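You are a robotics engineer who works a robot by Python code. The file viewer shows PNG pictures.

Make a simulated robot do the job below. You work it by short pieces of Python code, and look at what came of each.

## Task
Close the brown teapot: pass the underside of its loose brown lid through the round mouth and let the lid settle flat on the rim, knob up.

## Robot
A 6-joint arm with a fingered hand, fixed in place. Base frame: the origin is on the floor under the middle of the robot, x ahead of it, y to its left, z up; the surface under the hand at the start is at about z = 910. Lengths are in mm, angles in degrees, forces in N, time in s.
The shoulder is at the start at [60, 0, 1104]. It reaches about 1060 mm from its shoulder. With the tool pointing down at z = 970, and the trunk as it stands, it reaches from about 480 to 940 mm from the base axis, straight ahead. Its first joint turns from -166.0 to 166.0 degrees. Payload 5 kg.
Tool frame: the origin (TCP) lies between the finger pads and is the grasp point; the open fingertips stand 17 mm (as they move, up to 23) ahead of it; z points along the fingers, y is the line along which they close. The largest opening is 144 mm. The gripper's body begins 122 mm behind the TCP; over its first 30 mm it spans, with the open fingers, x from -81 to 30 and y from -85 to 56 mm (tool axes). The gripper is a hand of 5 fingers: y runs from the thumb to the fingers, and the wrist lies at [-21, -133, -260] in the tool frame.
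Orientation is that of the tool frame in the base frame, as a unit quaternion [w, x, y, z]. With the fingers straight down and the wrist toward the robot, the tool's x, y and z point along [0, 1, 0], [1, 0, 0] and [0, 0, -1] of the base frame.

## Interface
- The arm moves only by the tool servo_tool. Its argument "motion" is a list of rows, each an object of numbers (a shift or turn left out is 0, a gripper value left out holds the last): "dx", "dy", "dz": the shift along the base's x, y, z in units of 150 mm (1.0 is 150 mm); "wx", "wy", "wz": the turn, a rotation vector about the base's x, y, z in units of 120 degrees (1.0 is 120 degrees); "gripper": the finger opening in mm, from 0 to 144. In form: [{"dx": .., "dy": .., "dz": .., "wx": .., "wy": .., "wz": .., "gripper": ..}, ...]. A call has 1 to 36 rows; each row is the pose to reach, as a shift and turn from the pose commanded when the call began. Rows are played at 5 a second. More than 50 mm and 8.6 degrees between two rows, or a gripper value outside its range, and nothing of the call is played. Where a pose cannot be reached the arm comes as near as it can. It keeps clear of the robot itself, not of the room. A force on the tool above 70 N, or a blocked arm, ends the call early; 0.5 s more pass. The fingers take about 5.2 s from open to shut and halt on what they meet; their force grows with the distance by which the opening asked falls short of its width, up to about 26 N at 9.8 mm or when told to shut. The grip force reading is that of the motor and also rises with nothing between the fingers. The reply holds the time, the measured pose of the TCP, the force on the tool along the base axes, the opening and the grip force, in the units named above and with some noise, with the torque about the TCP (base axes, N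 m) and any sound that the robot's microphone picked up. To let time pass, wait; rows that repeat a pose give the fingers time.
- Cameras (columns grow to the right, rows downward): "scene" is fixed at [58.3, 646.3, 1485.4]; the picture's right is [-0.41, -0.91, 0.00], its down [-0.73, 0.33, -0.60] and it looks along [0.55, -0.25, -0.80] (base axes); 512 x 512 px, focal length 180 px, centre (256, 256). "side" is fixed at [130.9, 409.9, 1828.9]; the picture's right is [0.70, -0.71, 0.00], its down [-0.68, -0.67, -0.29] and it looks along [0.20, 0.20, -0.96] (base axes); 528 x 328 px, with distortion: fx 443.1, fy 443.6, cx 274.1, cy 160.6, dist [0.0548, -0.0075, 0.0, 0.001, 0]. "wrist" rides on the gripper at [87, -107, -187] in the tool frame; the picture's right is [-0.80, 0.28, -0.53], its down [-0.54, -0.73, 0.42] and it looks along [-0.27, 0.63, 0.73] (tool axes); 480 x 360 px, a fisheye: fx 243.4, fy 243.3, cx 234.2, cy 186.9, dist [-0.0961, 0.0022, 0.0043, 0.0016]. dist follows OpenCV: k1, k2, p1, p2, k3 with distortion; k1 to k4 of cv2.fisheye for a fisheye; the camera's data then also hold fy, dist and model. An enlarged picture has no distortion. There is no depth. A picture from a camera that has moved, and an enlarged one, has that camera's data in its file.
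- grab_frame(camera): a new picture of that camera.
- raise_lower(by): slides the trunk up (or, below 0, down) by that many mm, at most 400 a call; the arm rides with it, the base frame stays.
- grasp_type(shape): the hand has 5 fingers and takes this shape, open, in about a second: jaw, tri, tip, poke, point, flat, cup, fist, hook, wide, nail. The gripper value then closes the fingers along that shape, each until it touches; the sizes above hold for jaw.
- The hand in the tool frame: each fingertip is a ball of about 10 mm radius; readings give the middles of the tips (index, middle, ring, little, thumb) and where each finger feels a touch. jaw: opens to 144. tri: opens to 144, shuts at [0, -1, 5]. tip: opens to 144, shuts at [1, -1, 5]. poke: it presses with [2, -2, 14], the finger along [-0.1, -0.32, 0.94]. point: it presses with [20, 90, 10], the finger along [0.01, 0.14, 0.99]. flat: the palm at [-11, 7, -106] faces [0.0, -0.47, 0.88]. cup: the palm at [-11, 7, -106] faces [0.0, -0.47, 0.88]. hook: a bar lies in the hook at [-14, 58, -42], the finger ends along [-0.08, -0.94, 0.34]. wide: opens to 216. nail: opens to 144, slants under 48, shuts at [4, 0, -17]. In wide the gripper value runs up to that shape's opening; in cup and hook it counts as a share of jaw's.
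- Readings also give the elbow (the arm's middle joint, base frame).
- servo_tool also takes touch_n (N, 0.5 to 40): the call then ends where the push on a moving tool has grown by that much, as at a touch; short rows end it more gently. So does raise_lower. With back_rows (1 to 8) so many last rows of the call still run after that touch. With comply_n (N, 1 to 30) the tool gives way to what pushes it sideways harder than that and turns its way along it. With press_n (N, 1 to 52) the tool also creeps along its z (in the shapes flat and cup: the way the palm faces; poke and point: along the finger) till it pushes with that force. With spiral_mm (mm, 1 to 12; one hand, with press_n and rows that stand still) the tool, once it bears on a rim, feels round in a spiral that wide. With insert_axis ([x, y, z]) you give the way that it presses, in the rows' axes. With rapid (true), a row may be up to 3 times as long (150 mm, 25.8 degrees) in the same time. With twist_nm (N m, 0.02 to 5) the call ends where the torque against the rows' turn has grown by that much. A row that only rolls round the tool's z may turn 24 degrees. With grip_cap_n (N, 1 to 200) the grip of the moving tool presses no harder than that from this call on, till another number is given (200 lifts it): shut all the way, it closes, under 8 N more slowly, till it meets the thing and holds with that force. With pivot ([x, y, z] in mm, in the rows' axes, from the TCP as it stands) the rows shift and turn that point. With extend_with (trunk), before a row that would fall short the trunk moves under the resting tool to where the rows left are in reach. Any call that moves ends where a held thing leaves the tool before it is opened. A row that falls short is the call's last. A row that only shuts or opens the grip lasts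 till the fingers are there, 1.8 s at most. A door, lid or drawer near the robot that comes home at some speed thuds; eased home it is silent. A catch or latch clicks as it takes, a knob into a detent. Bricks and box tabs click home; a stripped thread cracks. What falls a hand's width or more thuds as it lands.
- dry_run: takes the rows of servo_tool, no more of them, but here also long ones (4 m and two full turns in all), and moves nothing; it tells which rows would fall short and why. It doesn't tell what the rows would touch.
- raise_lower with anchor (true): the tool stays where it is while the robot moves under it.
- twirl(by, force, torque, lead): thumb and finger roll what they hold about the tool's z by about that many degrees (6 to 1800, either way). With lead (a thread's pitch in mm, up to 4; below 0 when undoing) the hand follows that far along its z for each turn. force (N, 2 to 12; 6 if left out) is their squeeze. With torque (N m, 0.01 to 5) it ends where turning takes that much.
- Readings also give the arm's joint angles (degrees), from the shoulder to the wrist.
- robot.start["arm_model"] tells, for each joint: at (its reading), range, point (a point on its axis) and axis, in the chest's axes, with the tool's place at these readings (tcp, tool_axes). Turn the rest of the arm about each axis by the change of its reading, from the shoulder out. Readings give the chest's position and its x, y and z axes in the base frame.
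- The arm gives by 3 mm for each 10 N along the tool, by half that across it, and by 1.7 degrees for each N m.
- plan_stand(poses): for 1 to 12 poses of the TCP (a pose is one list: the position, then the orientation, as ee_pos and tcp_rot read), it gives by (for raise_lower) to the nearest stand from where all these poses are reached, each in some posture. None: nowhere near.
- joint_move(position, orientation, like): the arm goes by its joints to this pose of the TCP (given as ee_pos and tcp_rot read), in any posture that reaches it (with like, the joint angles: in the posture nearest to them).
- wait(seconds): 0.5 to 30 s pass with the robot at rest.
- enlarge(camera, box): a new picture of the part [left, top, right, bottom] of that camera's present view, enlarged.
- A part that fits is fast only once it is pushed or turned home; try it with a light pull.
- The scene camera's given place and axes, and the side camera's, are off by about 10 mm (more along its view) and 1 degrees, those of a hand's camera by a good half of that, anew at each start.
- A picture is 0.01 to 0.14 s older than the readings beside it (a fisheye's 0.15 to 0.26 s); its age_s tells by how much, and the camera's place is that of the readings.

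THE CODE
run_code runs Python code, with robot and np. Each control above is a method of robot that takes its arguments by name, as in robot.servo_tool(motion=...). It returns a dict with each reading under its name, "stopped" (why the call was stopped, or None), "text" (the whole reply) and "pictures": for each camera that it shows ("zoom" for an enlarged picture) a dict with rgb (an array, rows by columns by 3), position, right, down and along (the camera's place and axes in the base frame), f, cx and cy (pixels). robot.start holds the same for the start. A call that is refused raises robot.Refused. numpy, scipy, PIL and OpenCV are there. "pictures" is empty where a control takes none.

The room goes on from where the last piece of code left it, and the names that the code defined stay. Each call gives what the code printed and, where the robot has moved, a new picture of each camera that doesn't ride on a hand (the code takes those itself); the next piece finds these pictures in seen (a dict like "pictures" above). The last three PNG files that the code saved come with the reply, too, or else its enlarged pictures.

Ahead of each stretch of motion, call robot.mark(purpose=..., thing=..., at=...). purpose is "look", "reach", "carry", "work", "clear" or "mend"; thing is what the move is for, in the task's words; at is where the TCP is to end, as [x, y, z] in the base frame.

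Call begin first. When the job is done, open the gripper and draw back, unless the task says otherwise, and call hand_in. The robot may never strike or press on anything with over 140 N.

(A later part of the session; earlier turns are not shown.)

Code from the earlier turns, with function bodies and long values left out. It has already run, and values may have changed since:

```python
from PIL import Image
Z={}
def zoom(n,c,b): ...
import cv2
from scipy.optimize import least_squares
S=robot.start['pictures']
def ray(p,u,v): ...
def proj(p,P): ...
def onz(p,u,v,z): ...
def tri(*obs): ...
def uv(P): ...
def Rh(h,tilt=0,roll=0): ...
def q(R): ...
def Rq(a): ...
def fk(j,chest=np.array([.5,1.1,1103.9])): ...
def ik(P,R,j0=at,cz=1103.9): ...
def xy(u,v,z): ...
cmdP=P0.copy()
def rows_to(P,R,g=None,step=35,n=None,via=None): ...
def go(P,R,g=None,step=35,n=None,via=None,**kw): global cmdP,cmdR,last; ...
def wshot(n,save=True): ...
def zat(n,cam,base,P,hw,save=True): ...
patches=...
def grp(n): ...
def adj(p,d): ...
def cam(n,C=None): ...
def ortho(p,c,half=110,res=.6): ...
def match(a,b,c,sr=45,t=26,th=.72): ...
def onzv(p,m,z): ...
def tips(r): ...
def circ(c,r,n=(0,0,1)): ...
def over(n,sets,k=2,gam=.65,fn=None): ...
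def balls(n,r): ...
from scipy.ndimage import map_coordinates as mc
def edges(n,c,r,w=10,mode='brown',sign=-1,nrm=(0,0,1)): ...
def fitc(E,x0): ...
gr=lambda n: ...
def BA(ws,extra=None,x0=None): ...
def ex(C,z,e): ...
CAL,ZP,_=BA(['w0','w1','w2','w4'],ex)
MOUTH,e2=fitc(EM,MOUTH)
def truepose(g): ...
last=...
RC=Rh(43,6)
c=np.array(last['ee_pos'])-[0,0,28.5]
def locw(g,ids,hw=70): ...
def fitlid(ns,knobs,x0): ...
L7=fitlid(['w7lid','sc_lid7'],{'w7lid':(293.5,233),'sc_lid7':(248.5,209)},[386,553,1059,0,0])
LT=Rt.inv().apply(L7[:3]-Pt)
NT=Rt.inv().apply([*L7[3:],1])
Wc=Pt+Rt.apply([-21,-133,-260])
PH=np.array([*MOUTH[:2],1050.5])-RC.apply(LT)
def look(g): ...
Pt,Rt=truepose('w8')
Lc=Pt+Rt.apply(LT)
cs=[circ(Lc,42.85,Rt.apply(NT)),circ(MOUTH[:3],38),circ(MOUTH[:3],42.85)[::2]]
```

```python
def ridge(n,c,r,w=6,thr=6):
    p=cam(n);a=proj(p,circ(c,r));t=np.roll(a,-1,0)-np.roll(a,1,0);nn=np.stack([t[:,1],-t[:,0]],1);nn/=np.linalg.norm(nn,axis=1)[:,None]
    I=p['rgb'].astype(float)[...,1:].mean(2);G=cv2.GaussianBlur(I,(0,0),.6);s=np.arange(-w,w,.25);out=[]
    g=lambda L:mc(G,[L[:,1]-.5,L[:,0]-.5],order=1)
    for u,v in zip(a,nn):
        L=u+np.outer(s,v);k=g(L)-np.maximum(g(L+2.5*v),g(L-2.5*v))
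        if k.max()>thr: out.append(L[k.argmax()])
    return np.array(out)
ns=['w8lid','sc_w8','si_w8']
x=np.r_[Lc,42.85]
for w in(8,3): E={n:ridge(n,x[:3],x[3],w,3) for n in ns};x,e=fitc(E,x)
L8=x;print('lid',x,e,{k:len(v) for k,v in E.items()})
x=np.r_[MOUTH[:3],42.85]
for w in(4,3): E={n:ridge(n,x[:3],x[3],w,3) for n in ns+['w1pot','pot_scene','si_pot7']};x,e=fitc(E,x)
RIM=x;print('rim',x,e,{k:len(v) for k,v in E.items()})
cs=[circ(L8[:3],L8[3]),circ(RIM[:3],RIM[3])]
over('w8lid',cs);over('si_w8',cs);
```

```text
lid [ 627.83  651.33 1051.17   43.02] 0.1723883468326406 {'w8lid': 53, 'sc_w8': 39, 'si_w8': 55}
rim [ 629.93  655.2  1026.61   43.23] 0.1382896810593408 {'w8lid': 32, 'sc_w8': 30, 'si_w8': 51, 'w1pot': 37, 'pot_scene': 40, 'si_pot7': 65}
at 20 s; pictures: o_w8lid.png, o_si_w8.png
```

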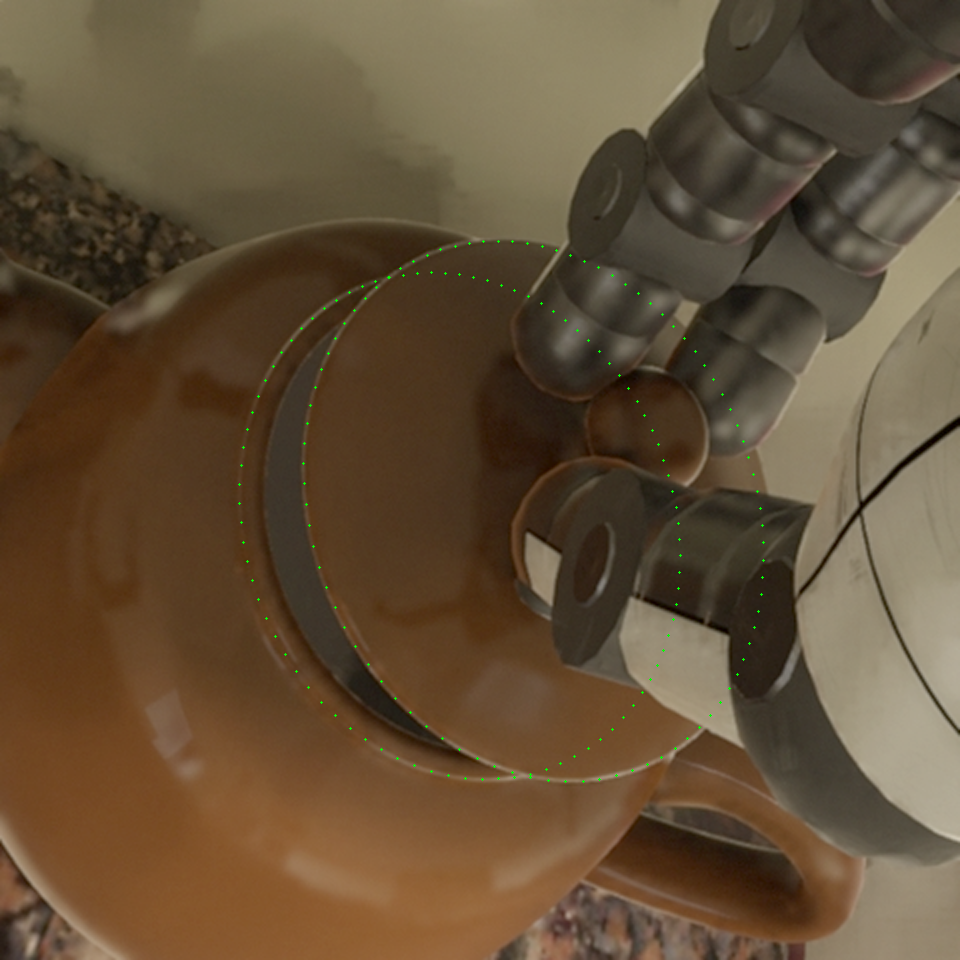

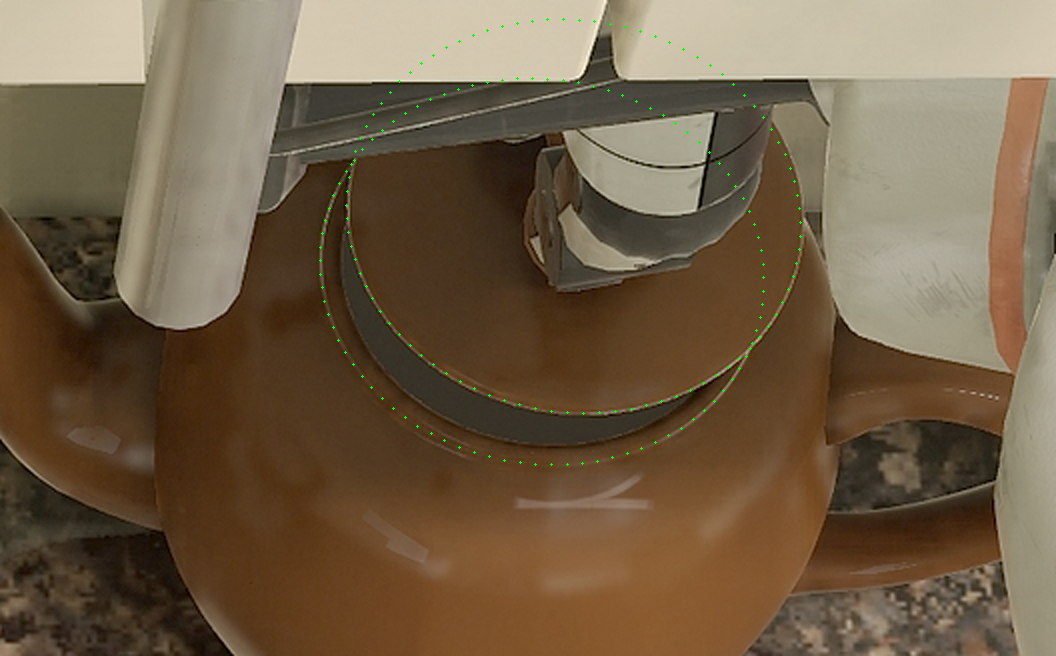

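```python
robot.mark(purpose='carry',thing='brown lid into the teapot mouth',at=[626.2,658.2,1058])
rows=[dict(dx=1.7*s/150,dy=3.6*s/150,dz=-z/150) for s,z in((.5,3),(1,6.5),(1,10),(1,13),(1,15.5),(1,18),(1,20),(1,21.5),(1,23),(1,24.5))]
last=robot.servo_tool(motion=rows,touch_n=2.5);print(last['text'])
look('w9');locw('w9',[2,3,6],75)
Pt,Rt=truepose('w9');Lc=Pt+Rt.apply(LT)
x=np.r_[Lc,42.85]
for w in(8,3): E={n:ridge(n,x[:3],x[3],w,3) for n in ['w9lid','sc_w9','si_w9']};x,e=fitc(E,x)
print(Lc,x,e,RIM)
over('w9lid',[]);over('sc_w9',[]);over('si_w9',[]);
```

```text
t: 22.6
ee_pos: [627.1, 655.3, 1057.4]
tcp_rot: [0.018, 0.397, 0.916, 0.049]
wrist_force: [-0.6, 0.7, 0.4]
moment: [-0.04, -0.01, 0.03]
width: 10.3
gripper_force: 11.9
shape: tri
fingertips: [[13.2, 11.2, 5.4], [-13.6, 15.1, 5.3], [-36.9, -5.9, -92.7], [-51.9, -8.3, -100.6], [-0.2, -16.9, 3.9]]
touch: [[5.7, 6.0, 5.1], [-8.7, 8.7, 4.7], -, -, [0.8, -7.4, 5.9]]
joint angles: [-48.7, 48.5, 0.0, 47.8, -18.0, 47.5, -3.7]
elbow: [249.9, 220.1, 1309.2]
joints allow a turn about the tool's z of: [40.0, -30.0]
trunk travel left (down, up): [-513.0, 77.0]
chest position: [1.2, 3.1, 1103.8]
chest axes: [[1.0, 0.0, -0.001], [0.0, 1.0, -0.0021], [0.001, 0.0021, 1.0]]
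w9 [-0.13 -1.07 -0.09 -0.02 -0.09  0.04] {('w9_p2', 'sc_p2', 2): 12, ('w9_p2', 'w1_p2', 2): 13, ('w9_p3', 'sc_p3', 3): 48, ('w9_p3', 'w1_p3', 3): 47, ('w9_p6', 'sc_p6', 6): 32, ('w9_p6', 'w1_p6', 6): 48} [ 626.79  656.33 1057.68]
[ 630.6   656.5  1028.21] [ 629.87  657.42 1028.88   43.13] 0.2111066636761585 [ 629.93  655.2  1026.61   43.23]
at 23 s; pictures: scene, side, o_w9lid.png, o_sc_w9.png, o_si_w9.png
```

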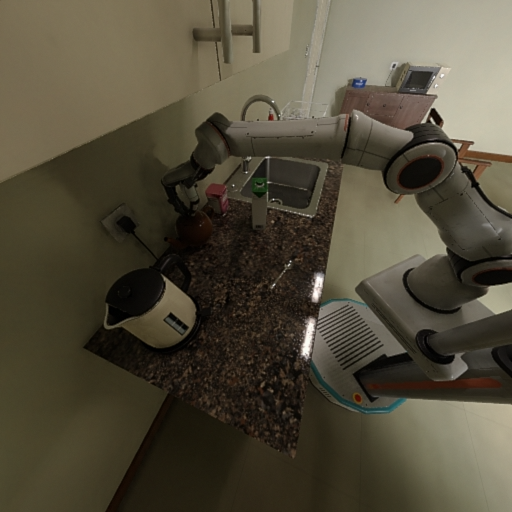

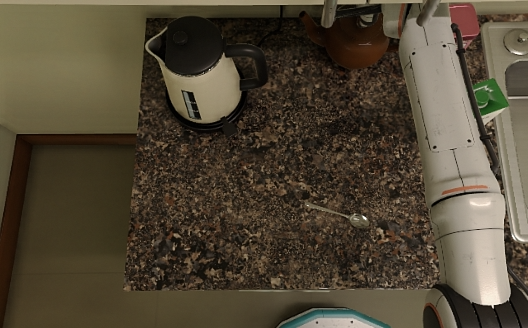

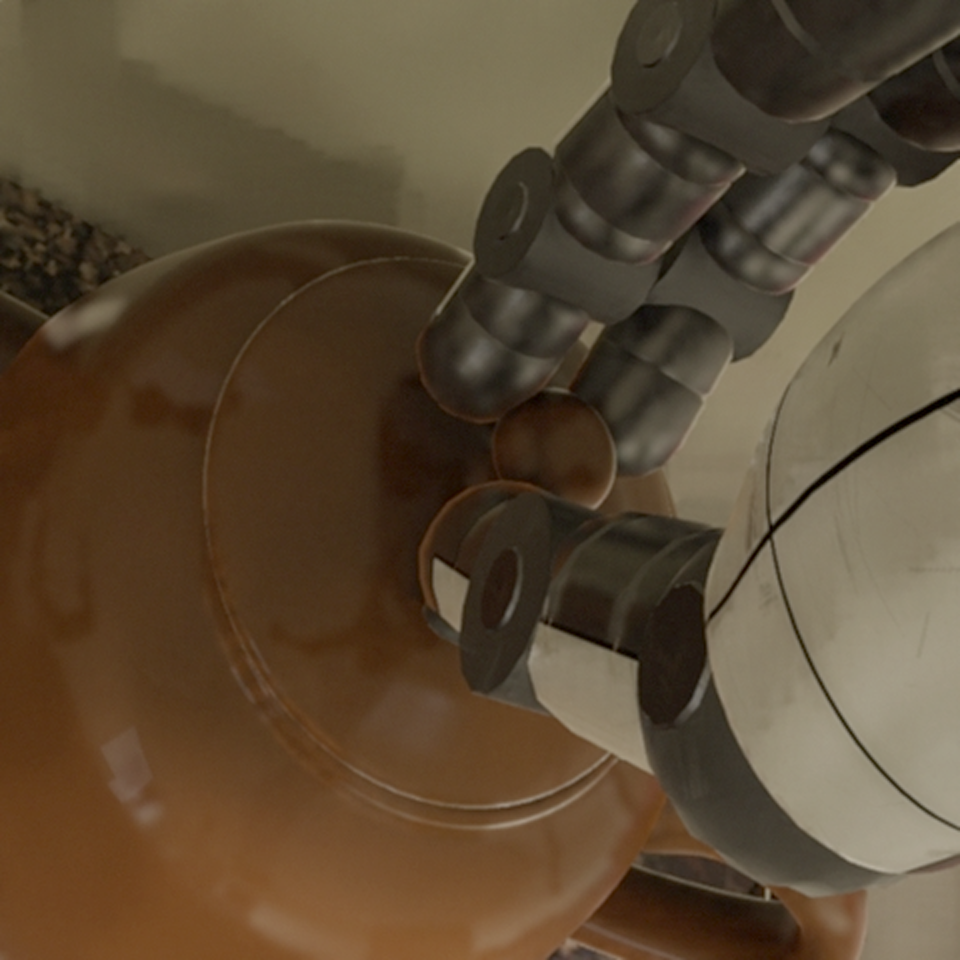

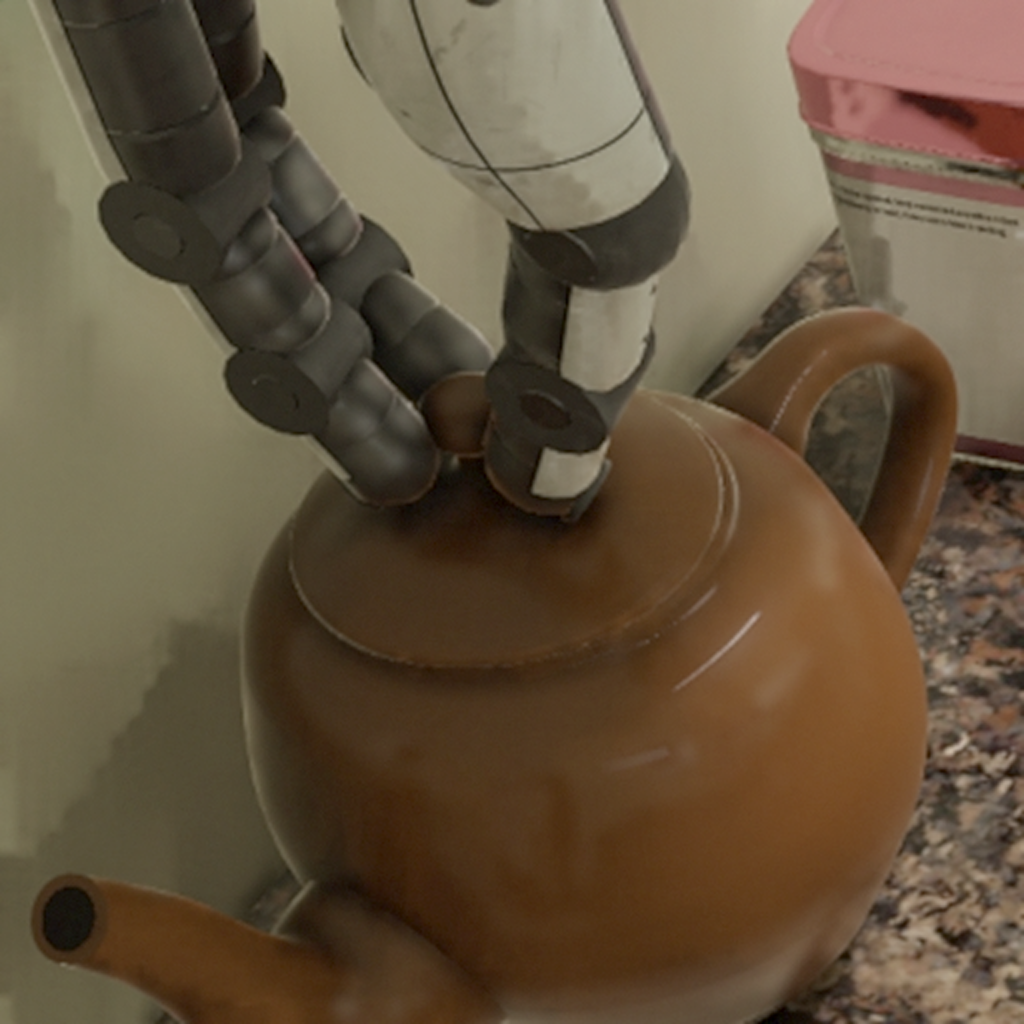

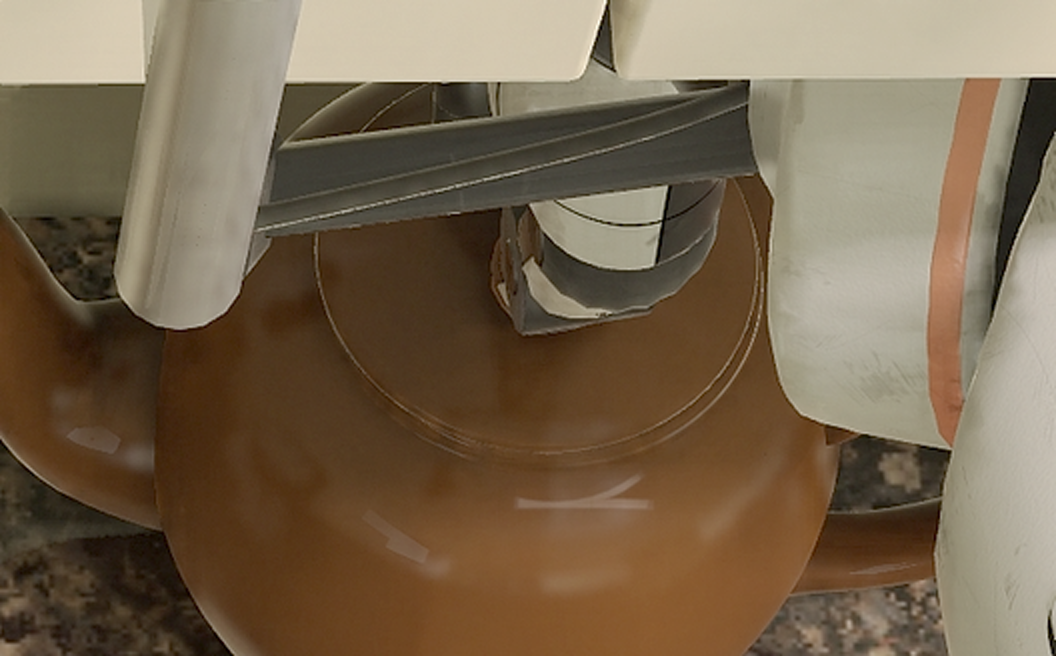

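```python
cmdP=cmdP+np.array([1.7,3.6,-24.5])
PE=xy(660,70,1105)
robot.mark(purpose='clear',thing='brown lid on the teapot',at=PE.round(1).tolist())
last=robot.servo_tool(motion=[dict(dy=-1.8/150),dict(dy=-1.8/150,gripper=44)]);print(last['text']);cmdP=cmdP+[0,-1.8,0]
if last['width']>32 and not last['stopped']:
    up=np.array([0,0,30.]);pts_=[up*.3,up*.7,up+xy(-4,0,0)]
    D=PE-cmdP
    for s in (.08,.18,.31,.45,.6,.74,.86,.95,1):
        pts_.append(np.array([D[0]*s,D[1]*s,30+(D[2]-30)*max(0,(s-.55)/.45)]))
    last=robot.servo_tool(motion=[dict(dx=float(a[0]/150),dy=float(a[1]/150),dz=float(a[2]/150),gripper=44 if i<5 else 80) for i,a in enumerate(pts_)]);cmdP=PE;print(last['text'])
    look('wa');over('walid',[]);over('sc_wa',[]);over('si_wa',[]);
```

```text
t: 25.2
ee_pos: [627.2, 655.3, 1057.5]
tcp_rot: [0.018, 0.397, 0.916, 0.049]
wrist_force: [-0.7, -0.2, -0.9]
moment: [-0.01, 0.02, 0.01]
width: 46.3
gripper_force: 0.0
shape: tri
fingertips: [[12.1, 32.7, 5.1], [-12.7, 32.0, 5.1], [-34.7, -10.6, -78.0], [-51.6, -12.2, -87.9], [0.3, -32.6, 3.2]]
joint angles: [-48.6, 48.1, 0.0, 48.4, -17.8, 47.3, -3.8]
elbow: [251.4, 217.3, 1310.8]
joints allow a turn about the tool's z of: [40.0, -30.0]
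trunk travel left (down, up): [-513.0, 77.0]
chest position: [1.3, 3.2, 1103.7]
chest axes: [[1.0, 0.0, -0.0011], [0.0, 1.0, -0.0022], [0.0011, 0.0022, 1.0]]
t: 28.7
ee_pos: [415.8, 516.1, 1107.5]
tcp_rot: [0.018, 0.397, 0.916, 0.049]
wrist_force: [-0.7, 0.0, 0.4]
moment: [0.01, -0.03, 0.0]
width: 77.9
gripper_force: 0.0
shape: tri
fingertips: [[13.2, 49.4, 4.5], [-13.1, 49.8, 5.0], [-34.7, -10.6, -78.0], [-51.6, -12.2, -87.9], [-0.3, -51.1, 3.7]]
joint angles: [-56.8, 4.1, 0.0, 105.6, -27.5, 34.0, 18.3]
elbow: [96.9, 52.6, 1452.9]
joints allow a turn about the tool's z of: [120.0, 0.0]
trunk travel left (down, up): [-513.0, 77.0]
chest position: [0.4, 2.5, 1103.9]
chest axes: [[1.0, 0.0, -0.0004], [0.0, 1.0, -0.0016], [0.0004, 0.0016, 1.0]]
at 29 s; pictures: scene, side, o_walid.png, o_sc_wa.png, o_si_wa.png
```

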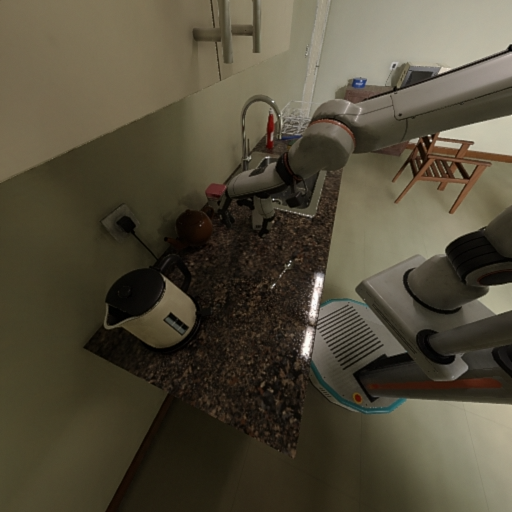

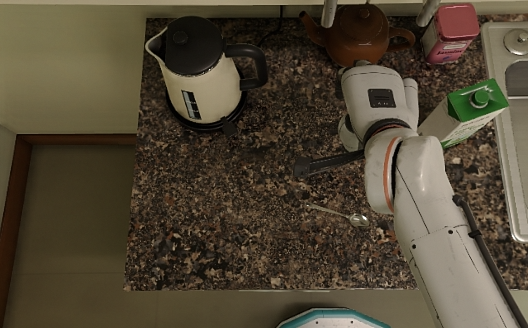

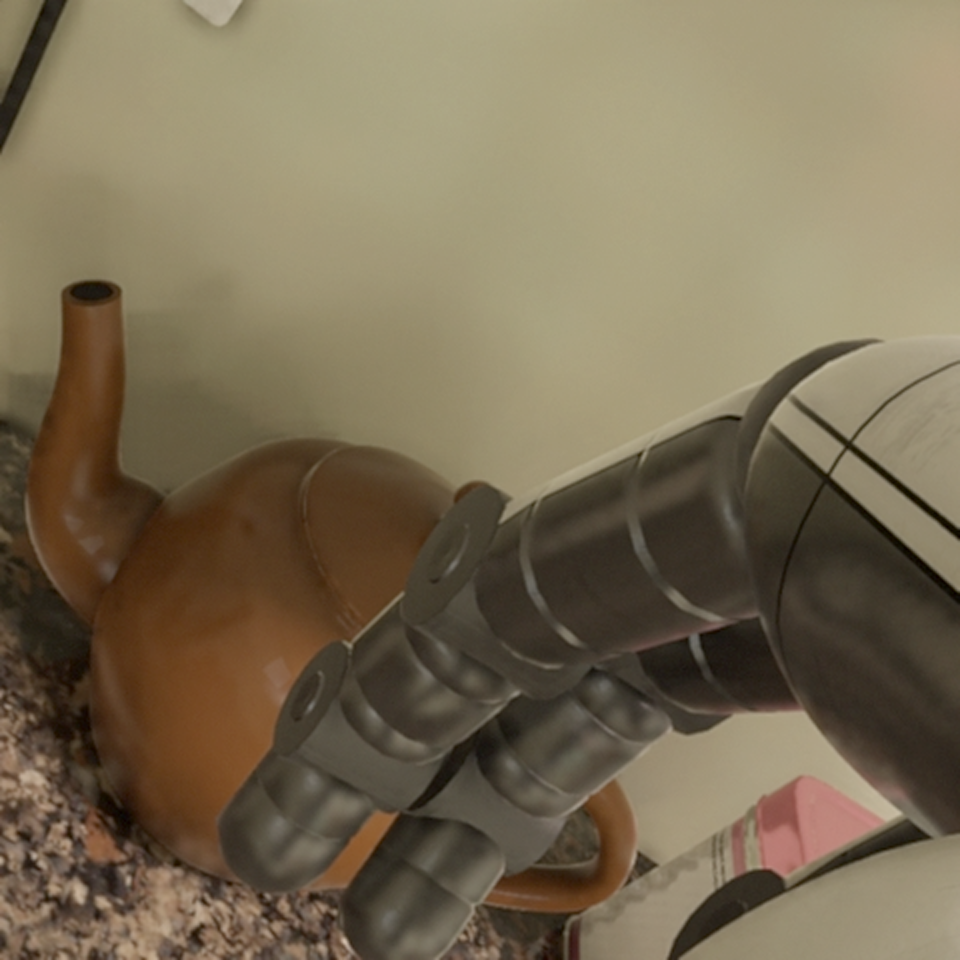

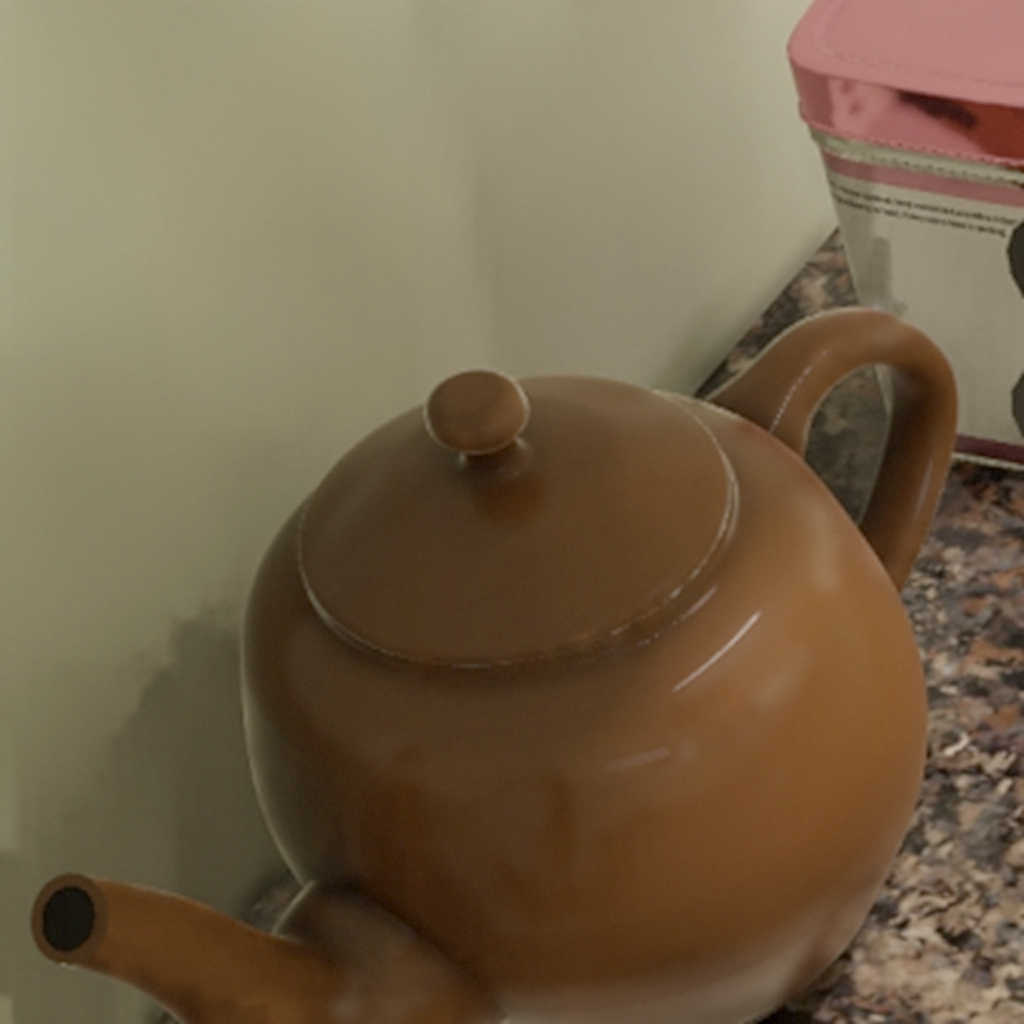

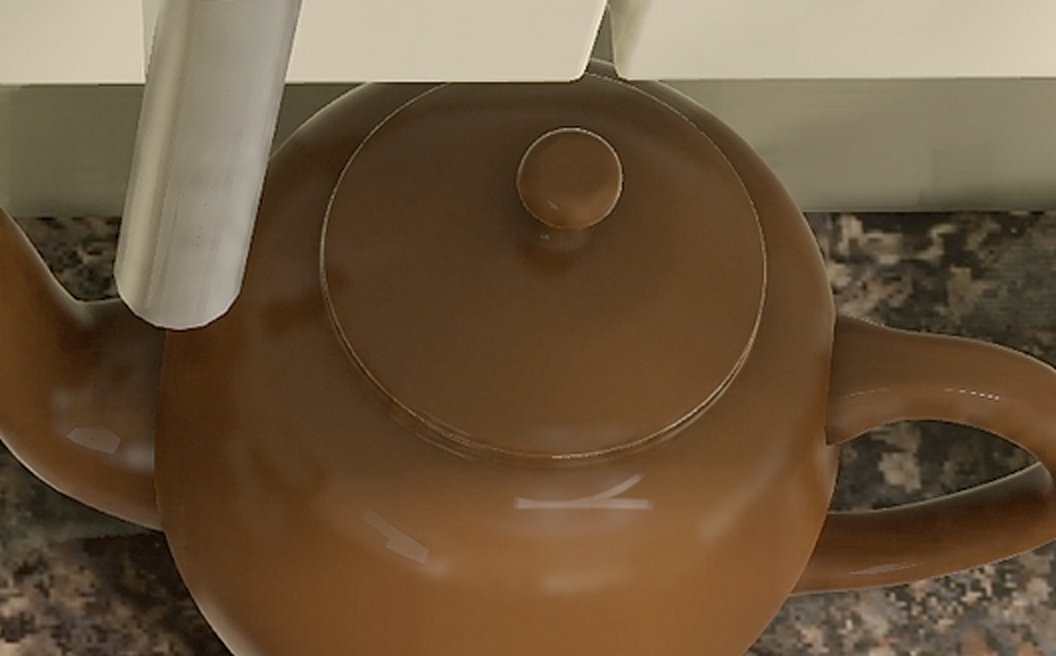

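Request:
hand_in()

```text
Handed in.
```

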